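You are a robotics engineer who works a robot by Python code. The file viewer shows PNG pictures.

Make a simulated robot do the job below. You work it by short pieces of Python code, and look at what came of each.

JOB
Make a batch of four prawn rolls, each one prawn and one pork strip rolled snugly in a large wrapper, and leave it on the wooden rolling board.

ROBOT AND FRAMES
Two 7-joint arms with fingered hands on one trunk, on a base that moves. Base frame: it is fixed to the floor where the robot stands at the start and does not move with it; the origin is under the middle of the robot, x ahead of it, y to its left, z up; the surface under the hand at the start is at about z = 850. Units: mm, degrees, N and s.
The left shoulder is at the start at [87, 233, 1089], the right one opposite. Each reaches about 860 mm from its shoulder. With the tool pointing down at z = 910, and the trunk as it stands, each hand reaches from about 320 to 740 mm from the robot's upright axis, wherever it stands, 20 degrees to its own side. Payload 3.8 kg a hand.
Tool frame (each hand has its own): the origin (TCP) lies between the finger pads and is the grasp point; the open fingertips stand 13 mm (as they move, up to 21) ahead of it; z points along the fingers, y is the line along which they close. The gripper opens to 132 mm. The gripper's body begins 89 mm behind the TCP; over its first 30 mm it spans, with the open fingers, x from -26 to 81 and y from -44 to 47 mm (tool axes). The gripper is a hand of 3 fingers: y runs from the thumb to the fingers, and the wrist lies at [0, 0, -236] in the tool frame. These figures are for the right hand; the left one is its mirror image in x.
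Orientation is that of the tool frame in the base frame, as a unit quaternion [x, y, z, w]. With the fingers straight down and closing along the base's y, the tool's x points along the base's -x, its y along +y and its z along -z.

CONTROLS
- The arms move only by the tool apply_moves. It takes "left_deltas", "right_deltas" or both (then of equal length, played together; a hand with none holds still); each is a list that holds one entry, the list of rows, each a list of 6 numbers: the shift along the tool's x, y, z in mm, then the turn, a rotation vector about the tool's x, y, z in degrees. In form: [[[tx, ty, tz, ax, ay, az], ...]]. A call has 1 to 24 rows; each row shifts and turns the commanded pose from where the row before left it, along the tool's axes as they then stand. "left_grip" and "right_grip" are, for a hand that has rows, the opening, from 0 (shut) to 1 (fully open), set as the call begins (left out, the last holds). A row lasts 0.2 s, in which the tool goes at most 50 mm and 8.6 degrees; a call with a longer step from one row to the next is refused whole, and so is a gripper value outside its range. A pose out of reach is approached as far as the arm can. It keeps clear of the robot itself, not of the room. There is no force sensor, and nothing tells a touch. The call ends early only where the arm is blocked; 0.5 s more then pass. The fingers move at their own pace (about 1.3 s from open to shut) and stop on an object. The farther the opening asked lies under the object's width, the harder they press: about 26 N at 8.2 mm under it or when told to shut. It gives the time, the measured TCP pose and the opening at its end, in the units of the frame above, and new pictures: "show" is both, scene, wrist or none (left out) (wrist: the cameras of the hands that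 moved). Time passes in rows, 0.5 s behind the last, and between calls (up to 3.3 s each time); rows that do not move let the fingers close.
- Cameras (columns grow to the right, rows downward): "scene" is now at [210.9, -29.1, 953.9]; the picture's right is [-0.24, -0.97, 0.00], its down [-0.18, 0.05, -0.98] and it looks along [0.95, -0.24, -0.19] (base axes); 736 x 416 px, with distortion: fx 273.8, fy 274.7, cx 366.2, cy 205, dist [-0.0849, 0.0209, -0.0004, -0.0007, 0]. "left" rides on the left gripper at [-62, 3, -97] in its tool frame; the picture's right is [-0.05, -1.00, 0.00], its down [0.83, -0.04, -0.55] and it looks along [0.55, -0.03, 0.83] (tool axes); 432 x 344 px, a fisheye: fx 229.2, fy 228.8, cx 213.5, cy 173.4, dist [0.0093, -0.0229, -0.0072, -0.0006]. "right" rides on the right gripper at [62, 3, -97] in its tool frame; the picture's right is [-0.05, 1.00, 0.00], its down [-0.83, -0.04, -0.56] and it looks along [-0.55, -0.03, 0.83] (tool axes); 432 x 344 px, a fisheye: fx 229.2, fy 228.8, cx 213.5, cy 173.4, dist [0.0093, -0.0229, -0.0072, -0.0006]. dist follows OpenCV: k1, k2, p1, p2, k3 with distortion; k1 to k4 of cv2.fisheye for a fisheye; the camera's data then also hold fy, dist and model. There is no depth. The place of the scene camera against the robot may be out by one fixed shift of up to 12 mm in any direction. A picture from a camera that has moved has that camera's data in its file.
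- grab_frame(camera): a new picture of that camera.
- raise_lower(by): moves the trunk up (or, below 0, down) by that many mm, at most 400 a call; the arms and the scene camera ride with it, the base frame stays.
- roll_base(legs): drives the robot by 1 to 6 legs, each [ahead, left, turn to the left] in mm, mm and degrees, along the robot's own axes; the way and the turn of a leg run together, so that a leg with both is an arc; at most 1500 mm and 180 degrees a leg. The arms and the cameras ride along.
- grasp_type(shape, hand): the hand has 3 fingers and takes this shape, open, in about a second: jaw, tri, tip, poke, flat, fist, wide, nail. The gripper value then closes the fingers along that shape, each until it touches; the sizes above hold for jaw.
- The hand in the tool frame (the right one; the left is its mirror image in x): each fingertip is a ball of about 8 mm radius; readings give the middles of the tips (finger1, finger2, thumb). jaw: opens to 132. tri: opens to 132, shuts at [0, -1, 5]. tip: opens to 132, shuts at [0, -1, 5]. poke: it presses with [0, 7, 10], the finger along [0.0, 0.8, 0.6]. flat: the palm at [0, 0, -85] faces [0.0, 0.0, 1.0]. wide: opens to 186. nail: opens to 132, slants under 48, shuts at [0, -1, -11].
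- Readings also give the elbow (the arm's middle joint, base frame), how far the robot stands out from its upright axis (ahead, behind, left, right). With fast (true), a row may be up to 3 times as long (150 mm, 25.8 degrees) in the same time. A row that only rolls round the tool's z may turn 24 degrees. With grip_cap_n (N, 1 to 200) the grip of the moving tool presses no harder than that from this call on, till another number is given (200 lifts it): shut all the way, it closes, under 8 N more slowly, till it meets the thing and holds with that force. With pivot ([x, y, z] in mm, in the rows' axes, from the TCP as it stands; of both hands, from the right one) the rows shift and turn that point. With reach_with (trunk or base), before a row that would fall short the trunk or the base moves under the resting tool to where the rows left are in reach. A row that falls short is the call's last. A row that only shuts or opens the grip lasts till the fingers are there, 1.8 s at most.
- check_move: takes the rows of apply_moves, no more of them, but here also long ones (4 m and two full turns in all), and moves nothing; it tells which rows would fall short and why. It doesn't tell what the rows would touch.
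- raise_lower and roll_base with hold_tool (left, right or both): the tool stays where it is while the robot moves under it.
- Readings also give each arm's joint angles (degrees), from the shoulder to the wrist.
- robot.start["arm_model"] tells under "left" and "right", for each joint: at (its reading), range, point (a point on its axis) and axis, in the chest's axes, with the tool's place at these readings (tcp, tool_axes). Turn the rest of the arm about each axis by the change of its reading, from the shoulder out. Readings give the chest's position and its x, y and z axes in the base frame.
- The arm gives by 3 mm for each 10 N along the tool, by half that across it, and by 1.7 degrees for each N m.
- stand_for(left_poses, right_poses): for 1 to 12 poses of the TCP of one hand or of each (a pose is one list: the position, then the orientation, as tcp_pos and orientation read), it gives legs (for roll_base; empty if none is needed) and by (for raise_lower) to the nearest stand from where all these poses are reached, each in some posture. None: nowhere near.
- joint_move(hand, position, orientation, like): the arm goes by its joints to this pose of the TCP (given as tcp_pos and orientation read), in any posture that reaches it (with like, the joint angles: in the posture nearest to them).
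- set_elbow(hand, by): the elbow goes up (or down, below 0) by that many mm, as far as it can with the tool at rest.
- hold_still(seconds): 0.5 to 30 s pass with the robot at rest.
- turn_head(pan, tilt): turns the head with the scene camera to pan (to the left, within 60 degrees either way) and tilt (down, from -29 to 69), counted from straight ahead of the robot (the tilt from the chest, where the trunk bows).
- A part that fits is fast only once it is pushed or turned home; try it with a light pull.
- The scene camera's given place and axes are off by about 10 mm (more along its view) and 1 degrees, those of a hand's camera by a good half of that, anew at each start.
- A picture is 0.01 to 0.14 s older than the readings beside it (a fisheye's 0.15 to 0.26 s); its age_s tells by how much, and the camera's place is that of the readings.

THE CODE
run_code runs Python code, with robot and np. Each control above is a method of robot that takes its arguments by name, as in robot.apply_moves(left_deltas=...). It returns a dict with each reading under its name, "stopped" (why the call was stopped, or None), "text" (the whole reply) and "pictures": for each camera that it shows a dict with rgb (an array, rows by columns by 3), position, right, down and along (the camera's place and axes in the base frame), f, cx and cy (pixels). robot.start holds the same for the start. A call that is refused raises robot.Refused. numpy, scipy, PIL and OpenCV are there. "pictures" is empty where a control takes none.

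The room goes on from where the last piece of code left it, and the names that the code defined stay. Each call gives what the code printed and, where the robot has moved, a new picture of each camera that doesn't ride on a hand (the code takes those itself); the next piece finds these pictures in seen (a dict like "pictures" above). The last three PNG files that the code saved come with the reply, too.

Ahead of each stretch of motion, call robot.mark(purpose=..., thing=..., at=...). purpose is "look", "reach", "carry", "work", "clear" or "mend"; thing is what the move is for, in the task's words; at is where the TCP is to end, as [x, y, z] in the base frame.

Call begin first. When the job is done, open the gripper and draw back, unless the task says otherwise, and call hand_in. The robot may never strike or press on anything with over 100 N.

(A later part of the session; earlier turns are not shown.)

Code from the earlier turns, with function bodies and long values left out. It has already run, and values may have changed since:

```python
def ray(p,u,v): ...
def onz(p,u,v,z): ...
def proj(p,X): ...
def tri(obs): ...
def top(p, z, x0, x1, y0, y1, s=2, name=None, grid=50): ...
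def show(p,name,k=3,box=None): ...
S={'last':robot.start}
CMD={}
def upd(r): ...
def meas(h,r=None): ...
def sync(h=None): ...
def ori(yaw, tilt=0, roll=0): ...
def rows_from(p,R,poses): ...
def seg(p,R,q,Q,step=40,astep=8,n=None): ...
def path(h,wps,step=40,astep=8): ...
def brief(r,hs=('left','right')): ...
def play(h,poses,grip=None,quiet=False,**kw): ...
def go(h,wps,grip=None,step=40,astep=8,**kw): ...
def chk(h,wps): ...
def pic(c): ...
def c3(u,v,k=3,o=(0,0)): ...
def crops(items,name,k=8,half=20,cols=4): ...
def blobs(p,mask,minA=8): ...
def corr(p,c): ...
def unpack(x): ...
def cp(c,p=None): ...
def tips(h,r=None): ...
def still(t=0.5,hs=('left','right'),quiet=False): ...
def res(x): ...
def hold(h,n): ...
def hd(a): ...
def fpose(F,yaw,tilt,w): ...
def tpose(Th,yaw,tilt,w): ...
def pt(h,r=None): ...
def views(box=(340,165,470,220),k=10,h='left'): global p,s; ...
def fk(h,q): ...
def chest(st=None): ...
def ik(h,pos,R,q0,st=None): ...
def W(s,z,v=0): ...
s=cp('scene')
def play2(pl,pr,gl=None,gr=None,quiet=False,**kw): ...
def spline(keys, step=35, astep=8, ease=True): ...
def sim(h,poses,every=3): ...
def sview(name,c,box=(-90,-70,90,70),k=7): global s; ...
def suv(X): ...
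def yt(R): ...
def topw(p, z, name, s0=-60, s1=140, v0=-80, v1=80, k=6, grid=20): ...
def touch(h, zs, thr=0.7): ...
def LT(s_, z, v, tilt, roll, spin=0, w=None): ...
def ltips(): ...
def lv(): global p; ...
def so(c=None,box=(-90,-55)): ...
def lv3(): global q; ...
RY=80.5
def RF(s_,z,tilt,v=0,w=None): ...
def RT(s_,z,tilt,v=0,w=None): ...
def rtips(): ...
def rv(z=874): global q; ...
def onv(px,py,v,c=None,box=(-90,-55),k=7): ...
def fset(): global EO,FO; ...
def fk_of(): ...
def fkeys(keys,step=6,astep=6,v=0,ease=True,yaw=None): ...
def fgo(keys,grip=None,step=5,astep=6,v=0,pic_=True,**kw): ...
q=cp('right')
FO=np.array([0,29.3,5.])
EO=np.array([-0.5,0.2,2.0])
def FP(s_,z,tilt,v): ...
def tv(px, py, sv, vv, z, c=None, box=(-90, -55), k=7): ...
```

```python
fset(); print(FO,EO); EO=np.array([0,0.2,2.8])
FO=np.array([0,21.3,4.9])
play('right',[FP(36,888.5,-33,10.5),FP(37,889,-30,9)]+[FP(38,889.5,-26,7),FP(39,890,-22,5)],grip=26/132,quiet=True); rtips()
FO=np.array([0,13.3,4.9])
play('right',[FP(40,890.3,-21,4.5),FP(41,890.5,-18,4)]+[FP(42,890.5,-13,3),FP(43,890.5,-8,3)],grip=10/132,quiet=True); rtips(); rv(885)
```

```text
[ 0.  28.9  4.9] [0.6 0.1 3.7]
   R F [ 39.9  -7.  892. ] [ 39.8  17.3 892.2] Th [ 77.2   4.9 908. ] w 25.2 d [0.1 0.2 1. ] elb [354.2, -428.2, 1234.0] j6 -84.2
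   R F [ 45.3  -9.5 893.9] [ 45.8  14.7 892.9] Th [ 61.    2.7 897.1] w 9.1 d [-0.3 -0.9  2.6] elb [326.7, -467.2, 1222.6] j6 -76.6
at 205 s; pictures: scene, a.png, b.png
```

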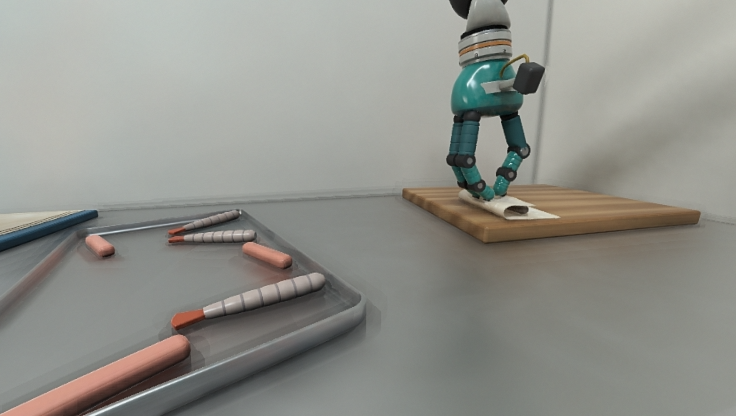

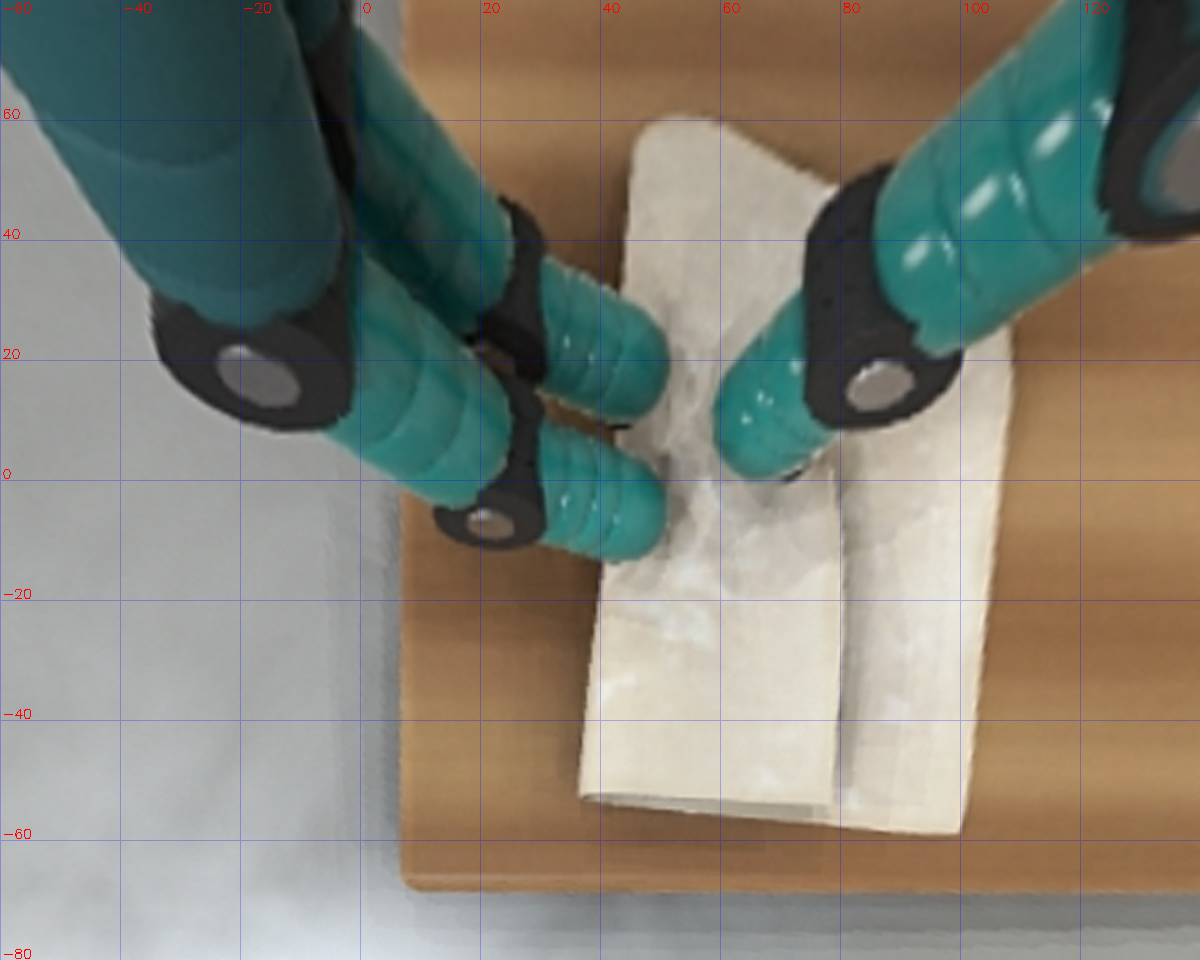

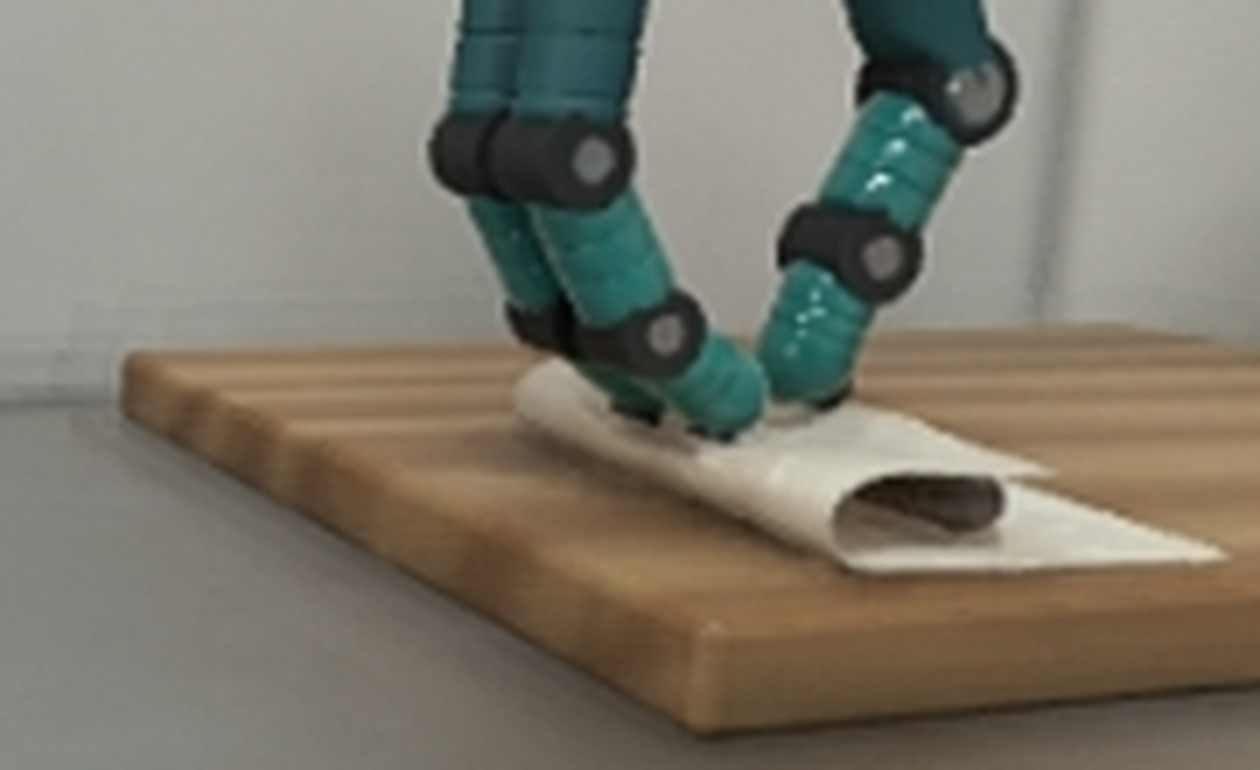

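```python
print(S['last']['right_fingertips']); still(0.8,quiet=True); rtips(); rv(884); print(S['last']['right_fingertips']); show(q,'c.png',2.5)
```

```text
[[12.6, 9.5, 2.4], [-11.6, 8.9, 3.3], [0.5, -6.6, 1.2]]
   R F [ 42.8  -8.6 890.6] [ 42.4  14.3 890.3] Th [ 68.9   3.  895.2] w 9.7 d [-0.3 -0.5  2.7] elb [326.7, -467.2, 1222.6] j6 -76.6
[[11.7, 12.8, 5.1], [-11.2, 13.0, 5.2], [0.3, -13.8, 4.0]]
at 206 s; pictures: scene, a.png, b.png, c.png
```

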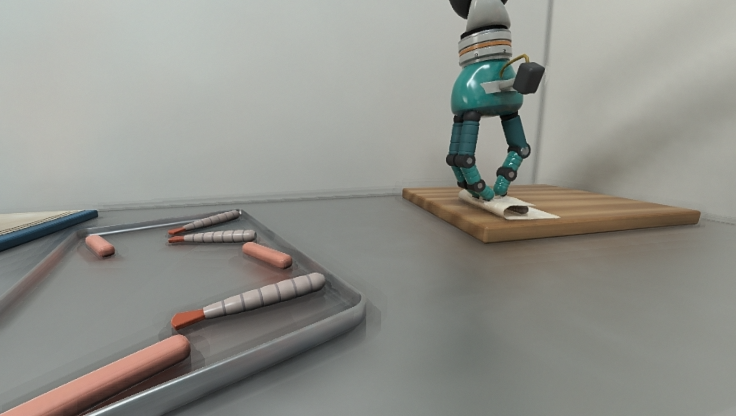

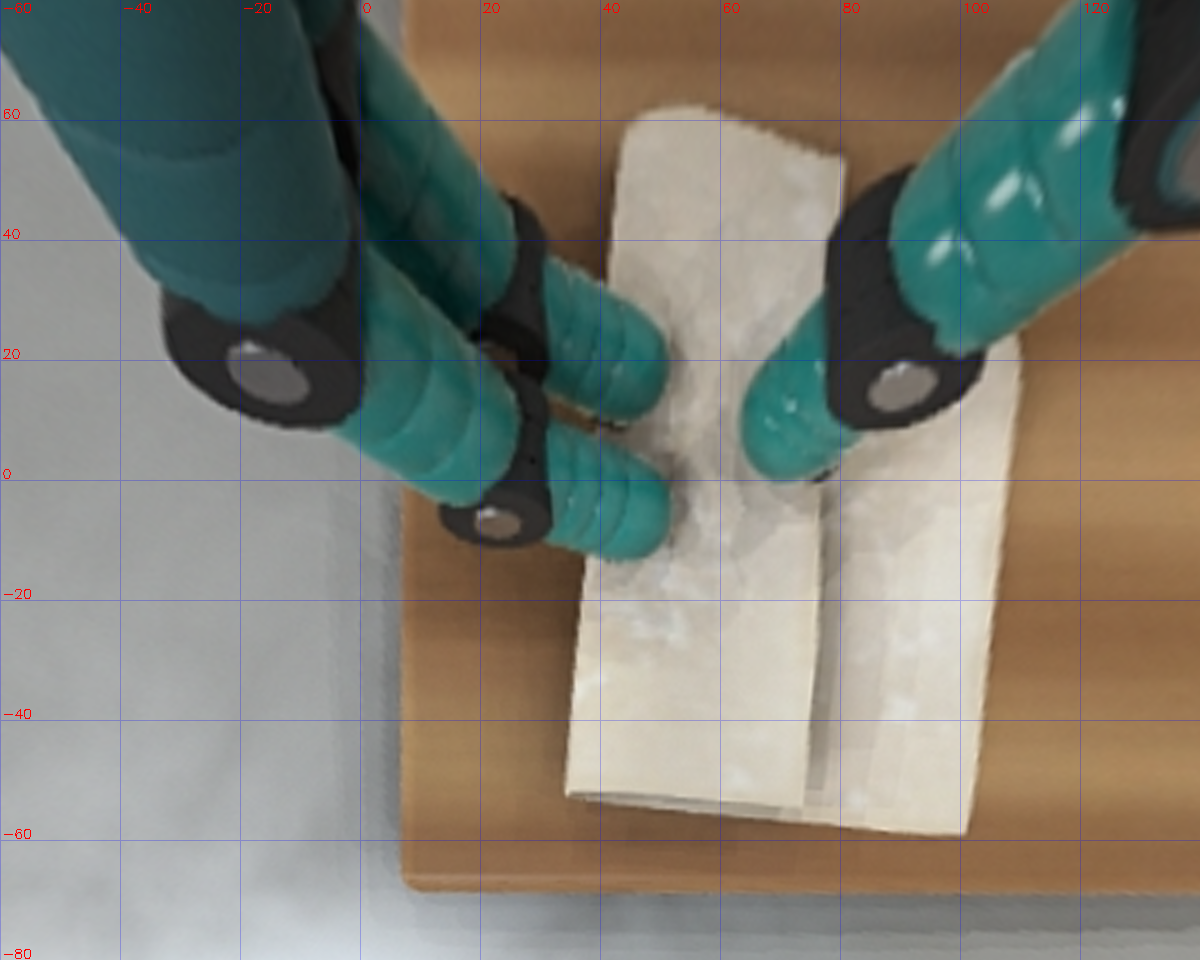

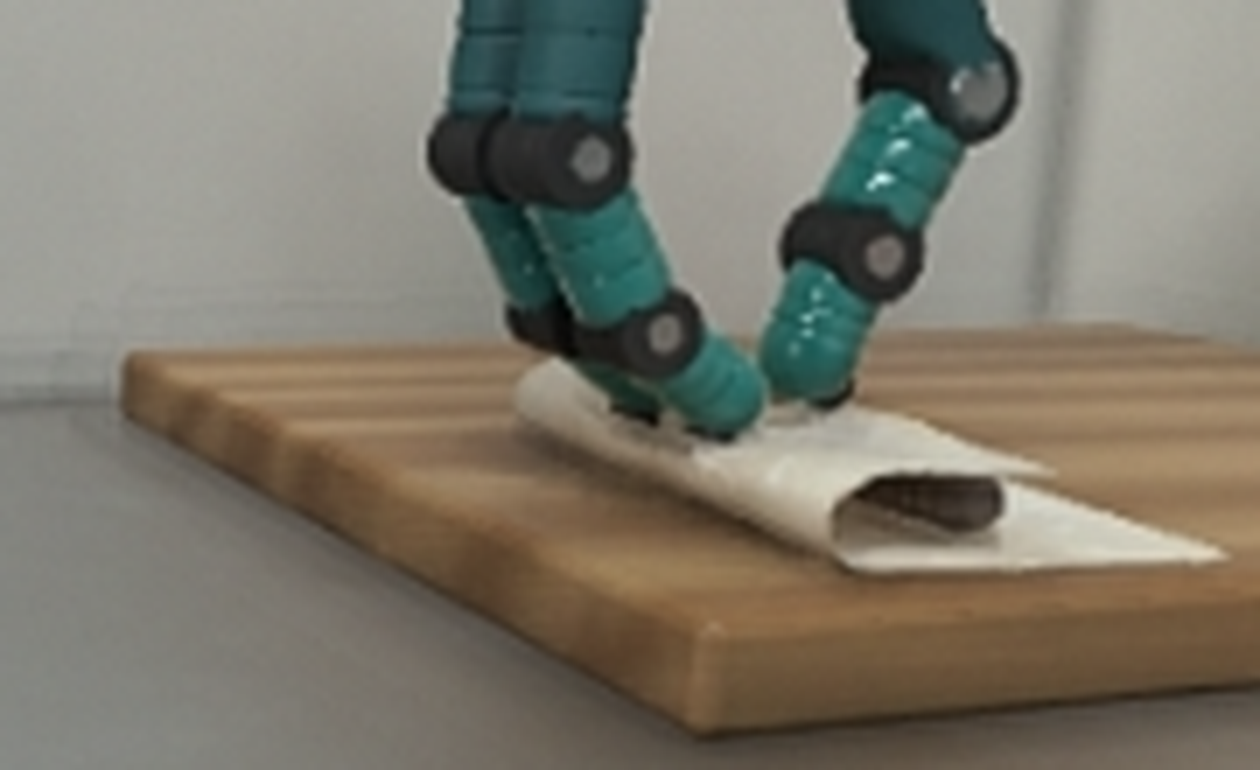

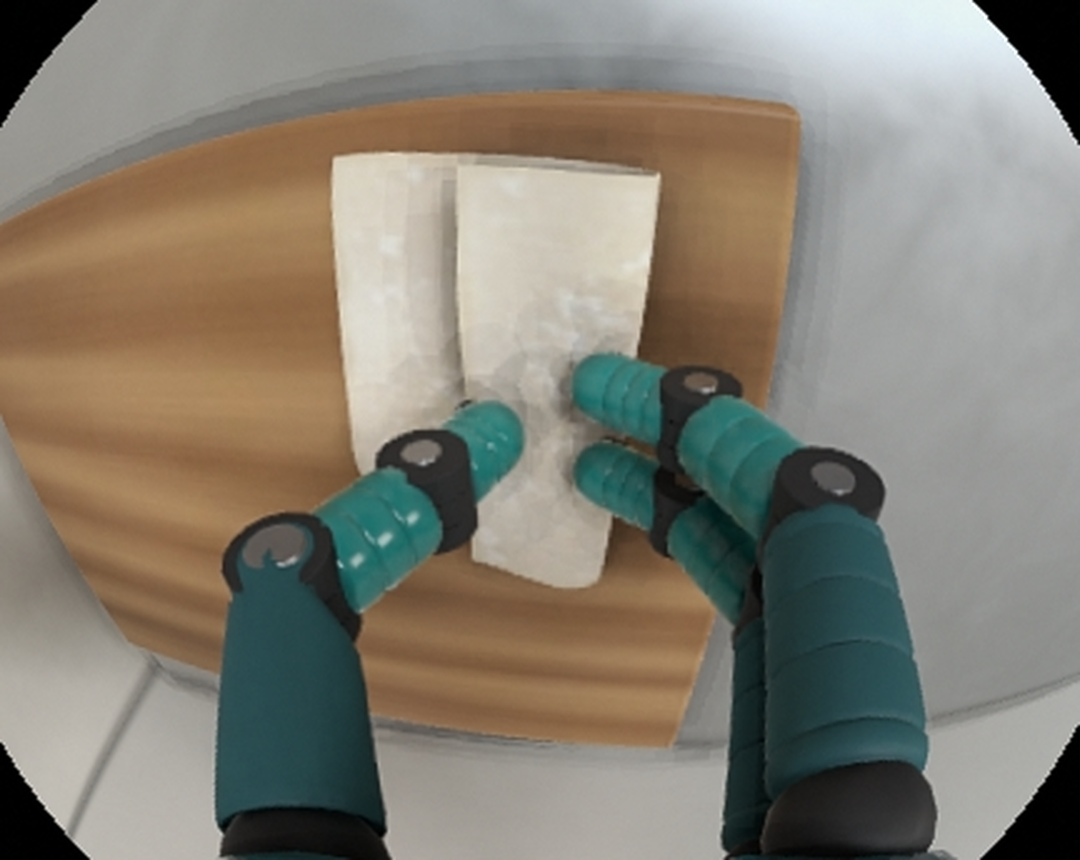

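```python
print('prawn',onv(985,503,-43),'corner',tv(1058,473,74,-54.5,884))
fset(); print(FO,EO,fk_of())
fgo([(47,891.3,-11),(52.5,891.3,-10),(53.5,891.3,-3),(53.5,891.3,8)],step=2.5,astep=3,v=3,pic_=False); still(0.5,quiet=True); rtips(); rv(880)
```

```text
prawn [ 69.2 -43.  877.1] corner (array([ 73.4, -54.1, 884.3]), np.float64(1.3))
[ 0.  12.9  5.2] [-0.2 -0.6  2.6] [np.float64(42.60839143810569), np.float64(890.4620157590932), np.float64(-8.0)]
   R F [ 51.9  -9.  893.3] [ 51.7  13.9 893.2] Th [ 77.5   2.1 890.4] w 10.1 d [-0.2 -2.3  0.8] elb [283.6, -505.2, 1201.0] j6 -69.1
   R F [ 51.6  -9.2 893.2] [ 51.3  13.7 893.1] Th [ 78.1   2.6 890.8] w 10.9 d [-0.  -2.7  0.9] elb [284.6, -506.6, 1202.1] j6 -69.1
at 209 s; pictures: scene, a.png, b.png
```

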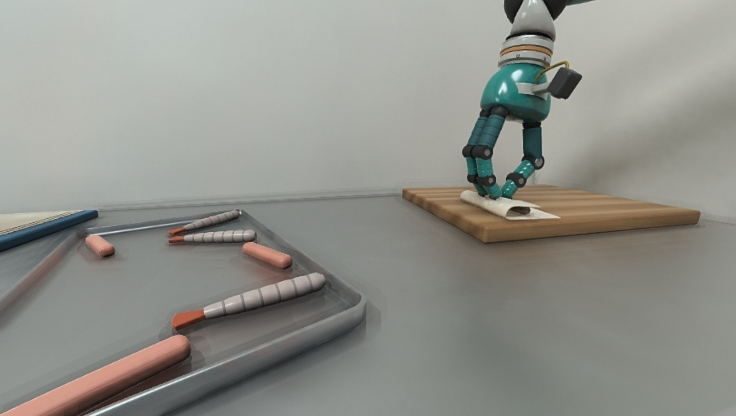

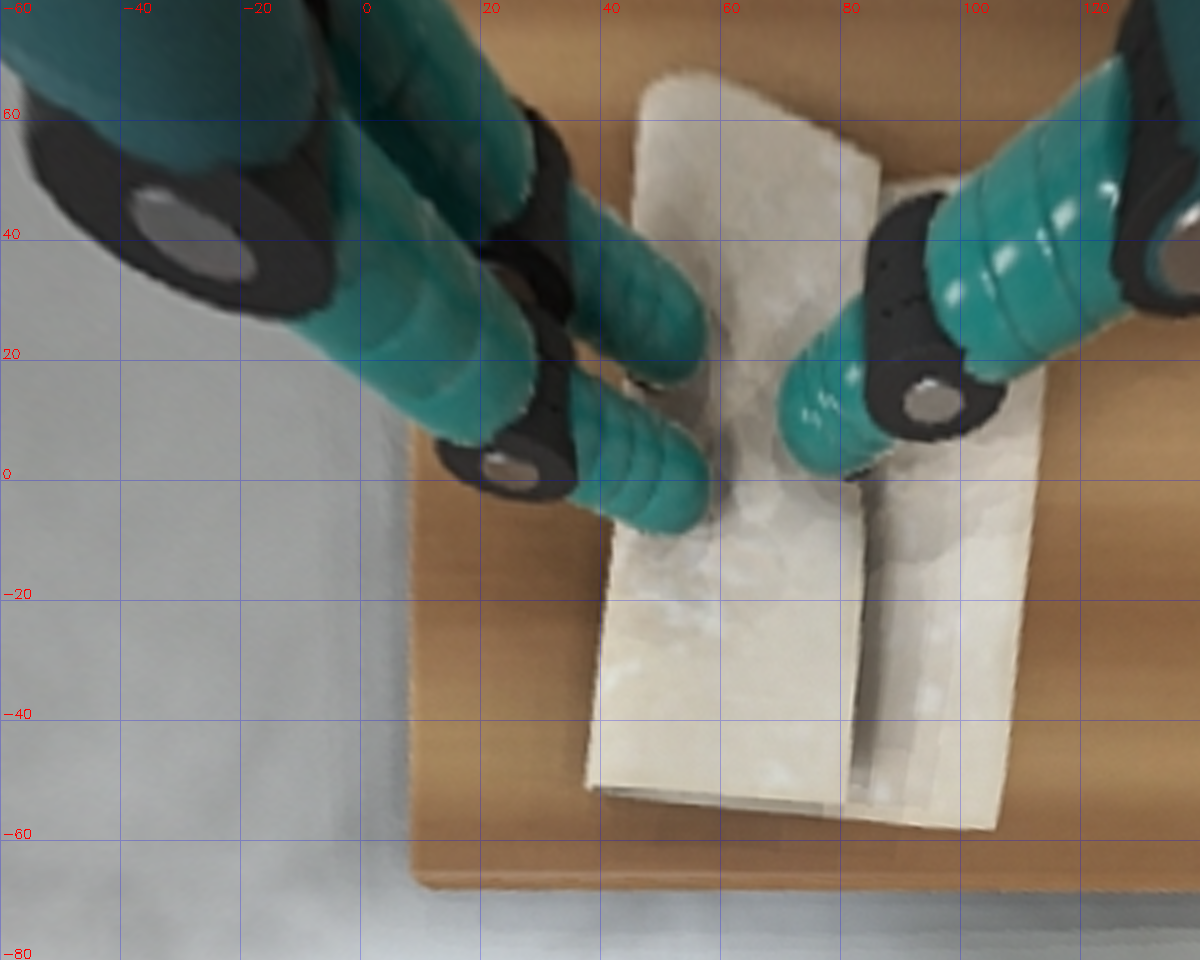

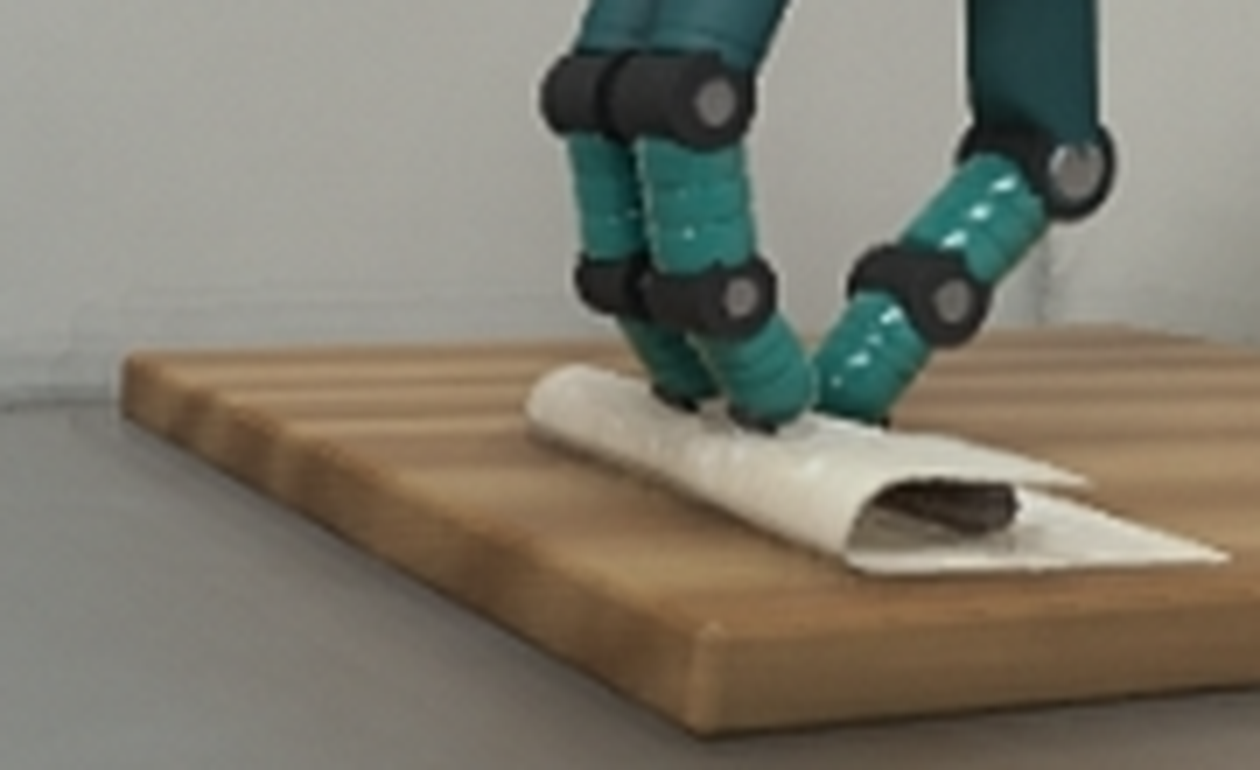

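```python
TO=np.array([0,-13.8,4.]); 
def tset():
    global TO,EO
    TO=np.array(S['last']['right_fingertips'])[2].copy(); TO[0]=0
    p,R=CMD['right']; m,Rm=meas('right'); EO=(p+R.apply(TO))-(m+Rm.apply(TO))
def TP(s_,z,tilt,v=3,yaw=None): R=ori(RY if yaw is None else yaw,tilt); return (W(s_,z,v)+EO-R.apply(TO),R)
tset(); print(TO,EO); EO=np.array([0,-2.0,1.2])
go('right',[TP(84,891,11),TP(88,886.5,20),TP(89,882.5,27)],step=3,astep=3.5,quiet=True); still(0.5,quiet=True); rtips(); rv(878)
```

```text
[  0.  -13.8   3.6] [-0.1 -2.7  0.9]
   R F [ 65.1  -8.2 892.7] [ 64.8  14.7 892.5] Th [ 89.4   3.5 881.8] w 9.9 d [-0.4 -1.5  1.9] elb [248.7, -528.2, 1175.3] j6 -63.3
at 211 s; pictures: scene, a.png, b.png
```

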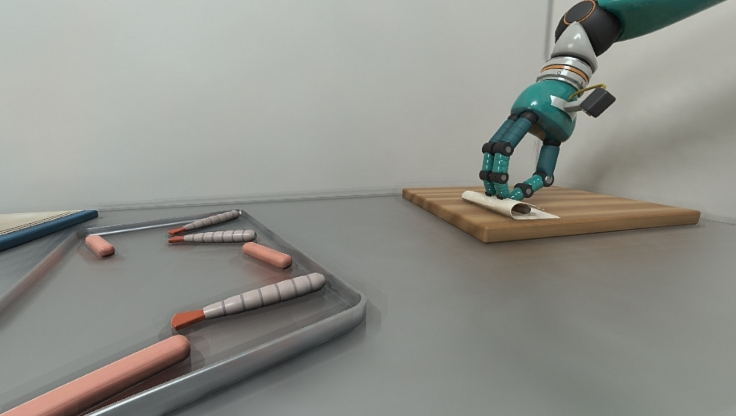

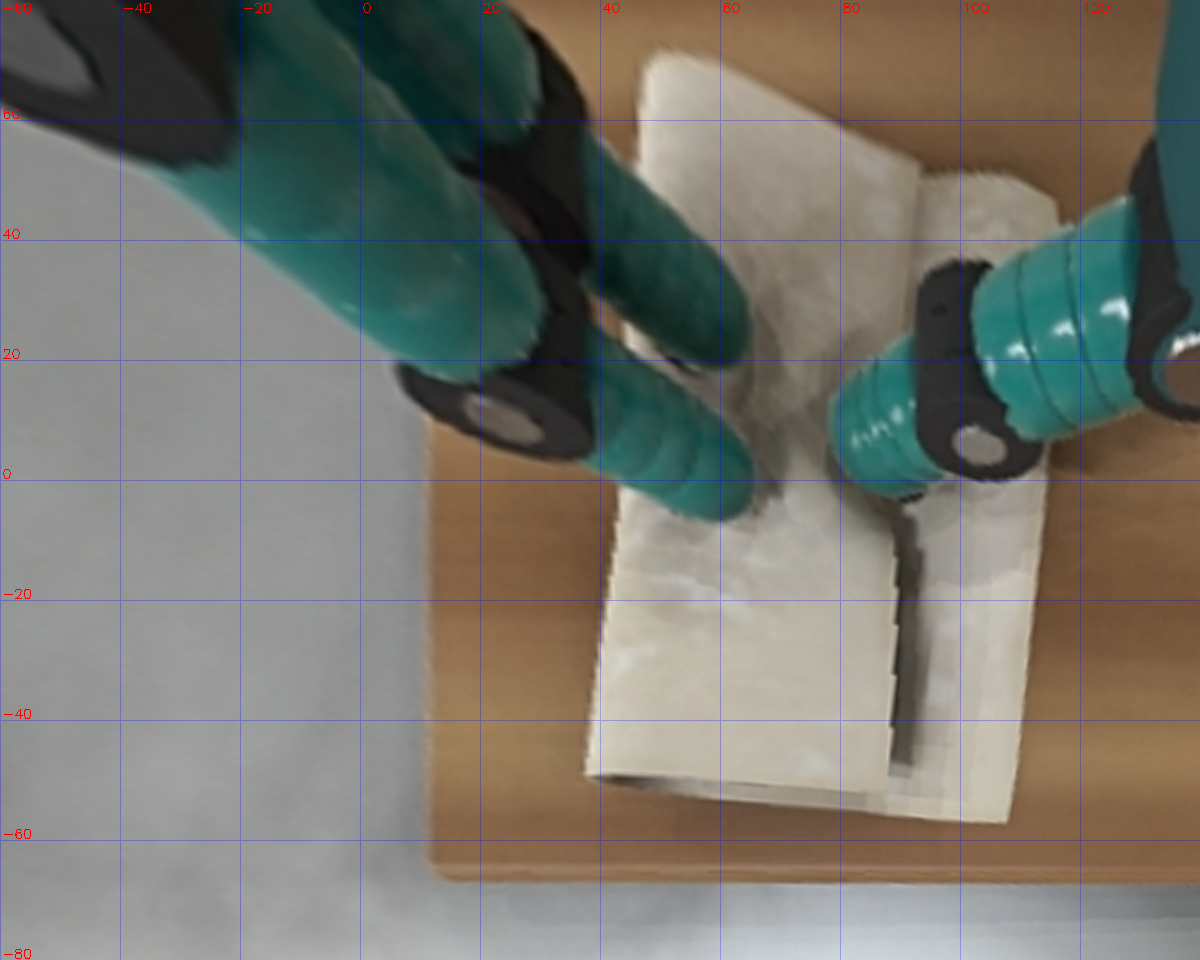

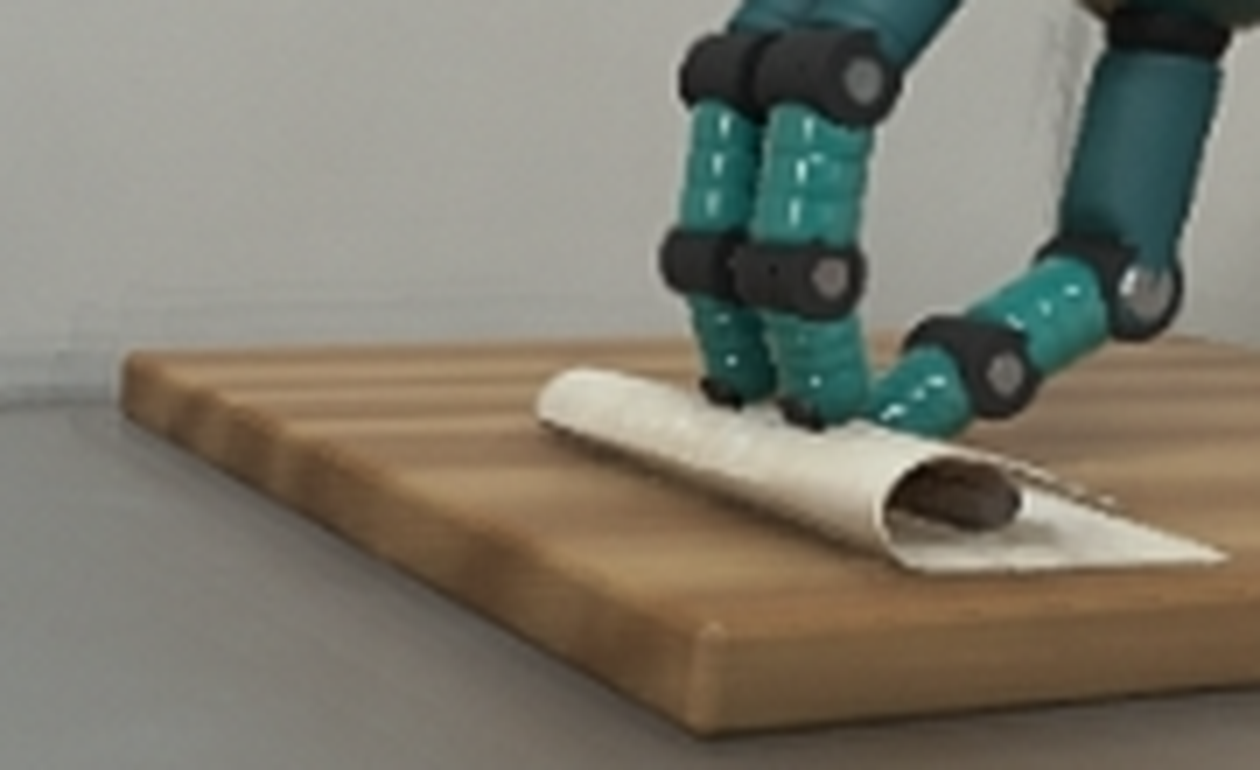

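```python
tset(); print(TO,EO)
go('right',[TP(85,881,27),TP(81,881,28)],step=2,astep=3.5,quiet=True); still(0.5,quiet=True); rtips(); rv(878)
```

```text
[  0.  -13.8   3.6] [-0.4 -1.5  1.9]
   R F [ 57.8 -10.2 892.1] [ 57.6  13.  891.4] Th [ 82.    1.9 880.3] w 11.0 d [ 0.9 -0.6  2.5] elb [250.7, -529.2, 1174.3] j6 -62.3
at 213 s; pictures: scene, a.png, b.png
```

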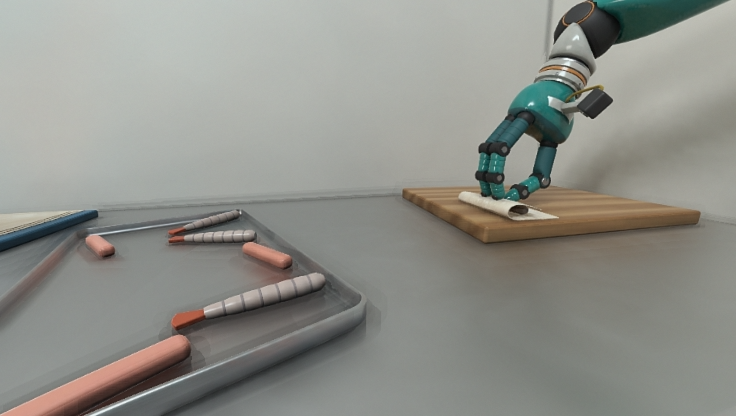

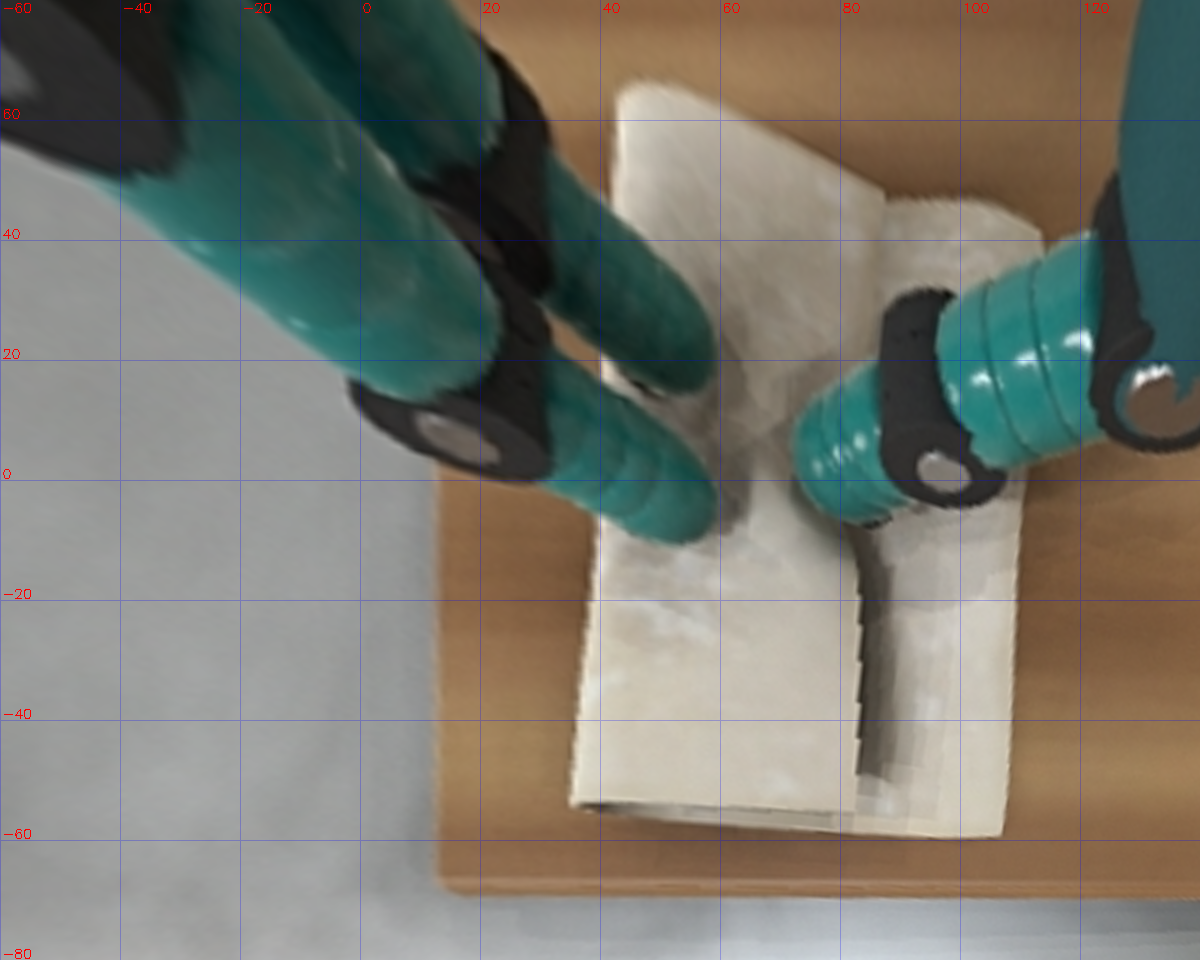

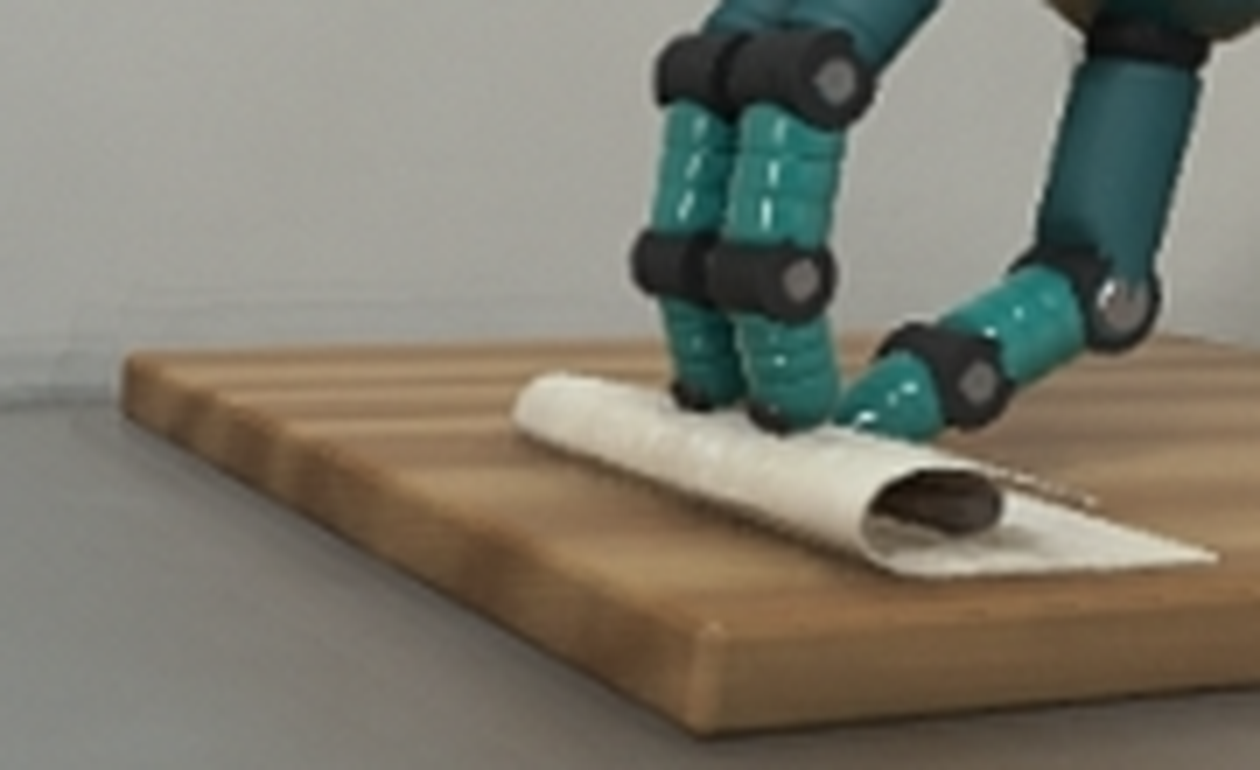

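```python
tset(); print(TO,EO); EO=np.array([0.3,-0.8,2.2])
def tw(w): 
    global TO
    TO=np.array([0,-(8.9+w/2),3.8])
go('right',[TP(82,880.7,32,2)],step=2,astep=3.5,quiet=True); rtips()
for w,t in [(16,31),(22,28),(28,24)]:
    tw(w); play('right',[TP(82,880.7,t,2)],grip=w/132,quiet=True); rtips()
rv(878)
```

```text
[  0.  -13.8   3.6] [ 1.  -0.7  2.6]
   R F [ 58.6  -8.7 894.5] [ 58.4  14.5 894.1] Th [ 83.    4.2 880.5] w 9.9 d [-1.1 -0.6  1.7] elb [248.6, -532.0, 1173.0] j6 -61.6
   R F [ 54.2 -10.8 896.6] [ 53.3  12.1 896.4] Th [ 82.5   0.6 879.8] w 16.5 d [ 1.1 -1.   2.4] elb [248.3, -531.2, 1173.0] j6 -61.8
   R F [ 46.9  -8.3 897.8] [ 46.3  15.  897.6] Th [ 82.5   4.  880.1] w 24.2 d [-1.  -1.2  1.8] elb [250.4, -528.9, 1177.3] j6 -62.3
   R F [ 42.9  -9.9 898.7] [ 42.2  14.4 898.7] Th [ 84.5   2.5 880.5] w 28.9 d [0.1 1.  1.7] elb [257.0, -524.1, 1185.4] j6 -62.5
at 216 s; pictures: scene, a.png, b.png
```

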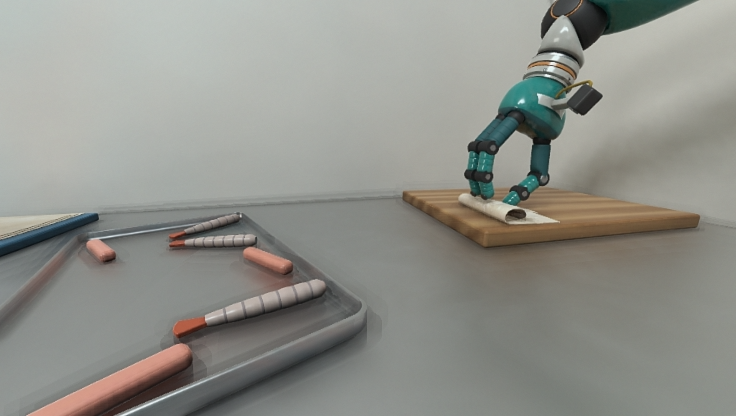

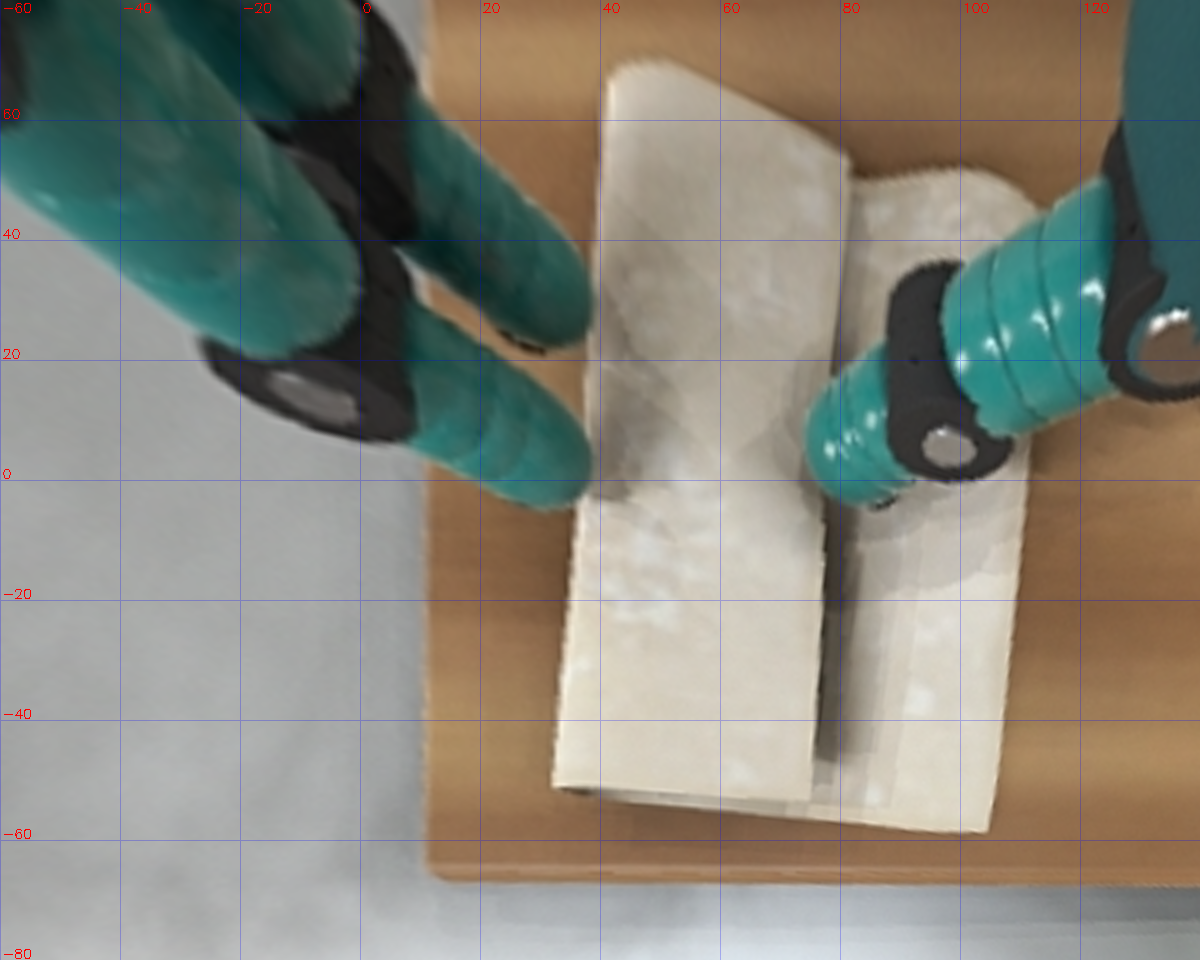

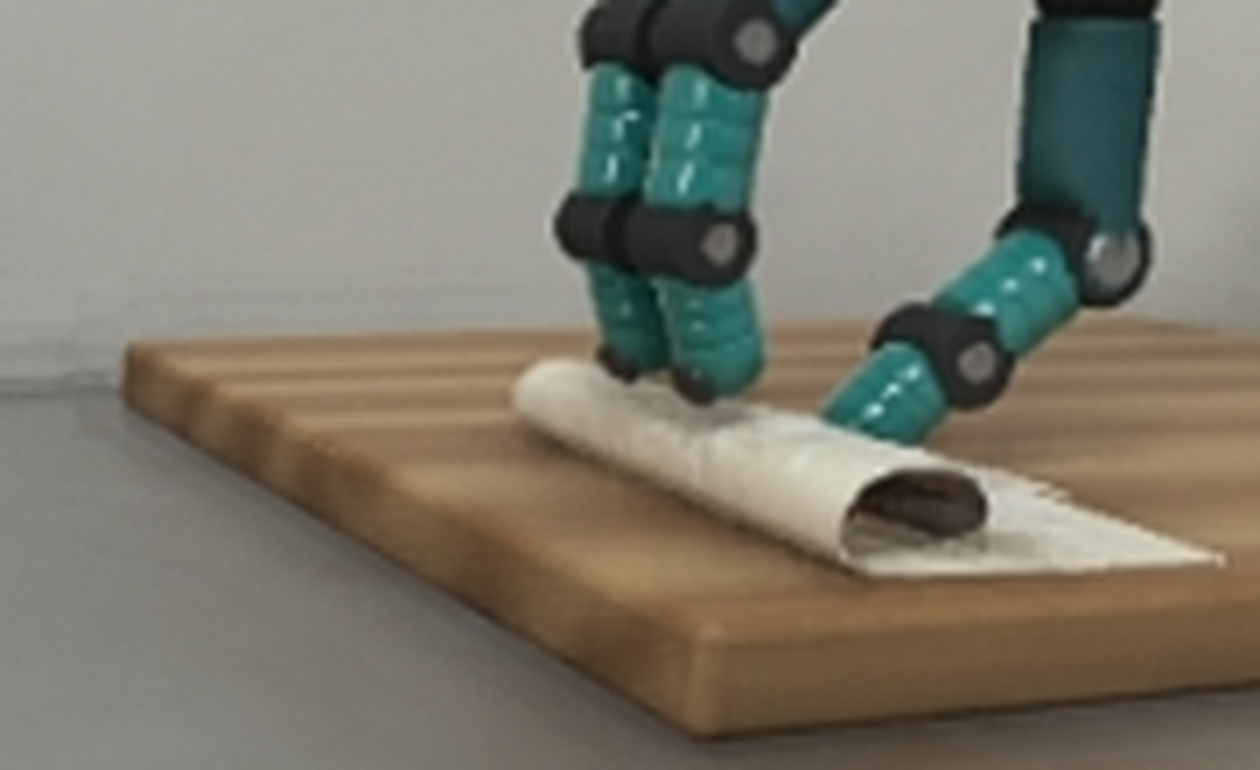

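```python
q=cp('right'); uv=proj(q,W(72,880,0))[0].astype(int); show(q,'a.png',8,(uv[0]-70,uv[1]-80,uv[0]+70,uv[1]+45))
sview('b.png',W(65,882,-20),(-45,-25,45,25),14); print(suv(np.array(q['position'])))
```

```text
[103.9 -65.1 986.8]
at 216 s; pictures: a.png, b.png
```

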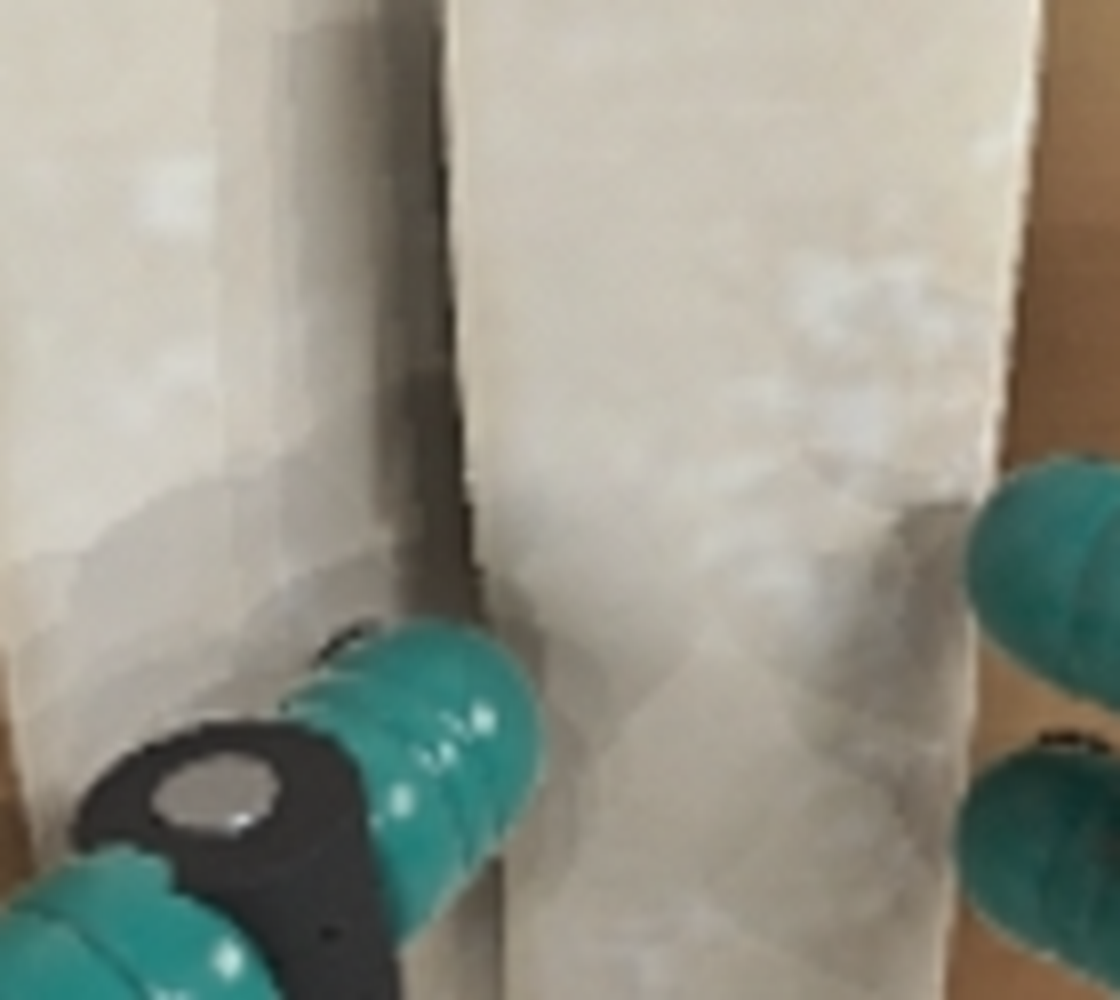

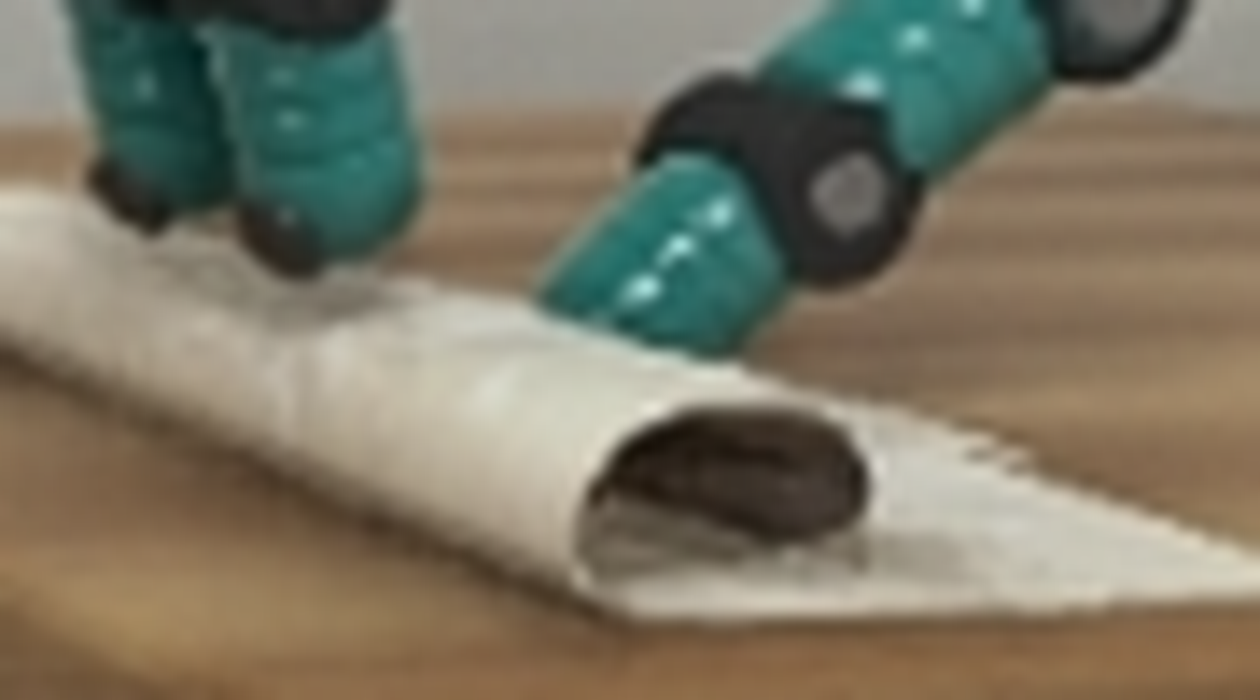

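```python
EO=np.array([0,0,1.8]); tw(35)
play('right',[TP(83.5,881.5,22,2)]+[TP(82.5,883,16,2),TP(81.5,884.3,10,2),TP(80.7,885.3,4,2),TP(80,886,-1,2),TP(79.5,886.3,-4.5,2)],grip=35/132,quiet=True); still(0.5,quiet=True); rtips(); rv(878)
```

```text
R F [ 26.5  -9.2 879.9] [ 27.5  14.7 879.6] Th [ 78.7   3.4 884.5] w 35.1 d [-0.9 -0.9  3.7] elb [323.3, -473.5, 1216.1] j6 -72.6
at 219 s; pictures: scene, a.png, b.png
```

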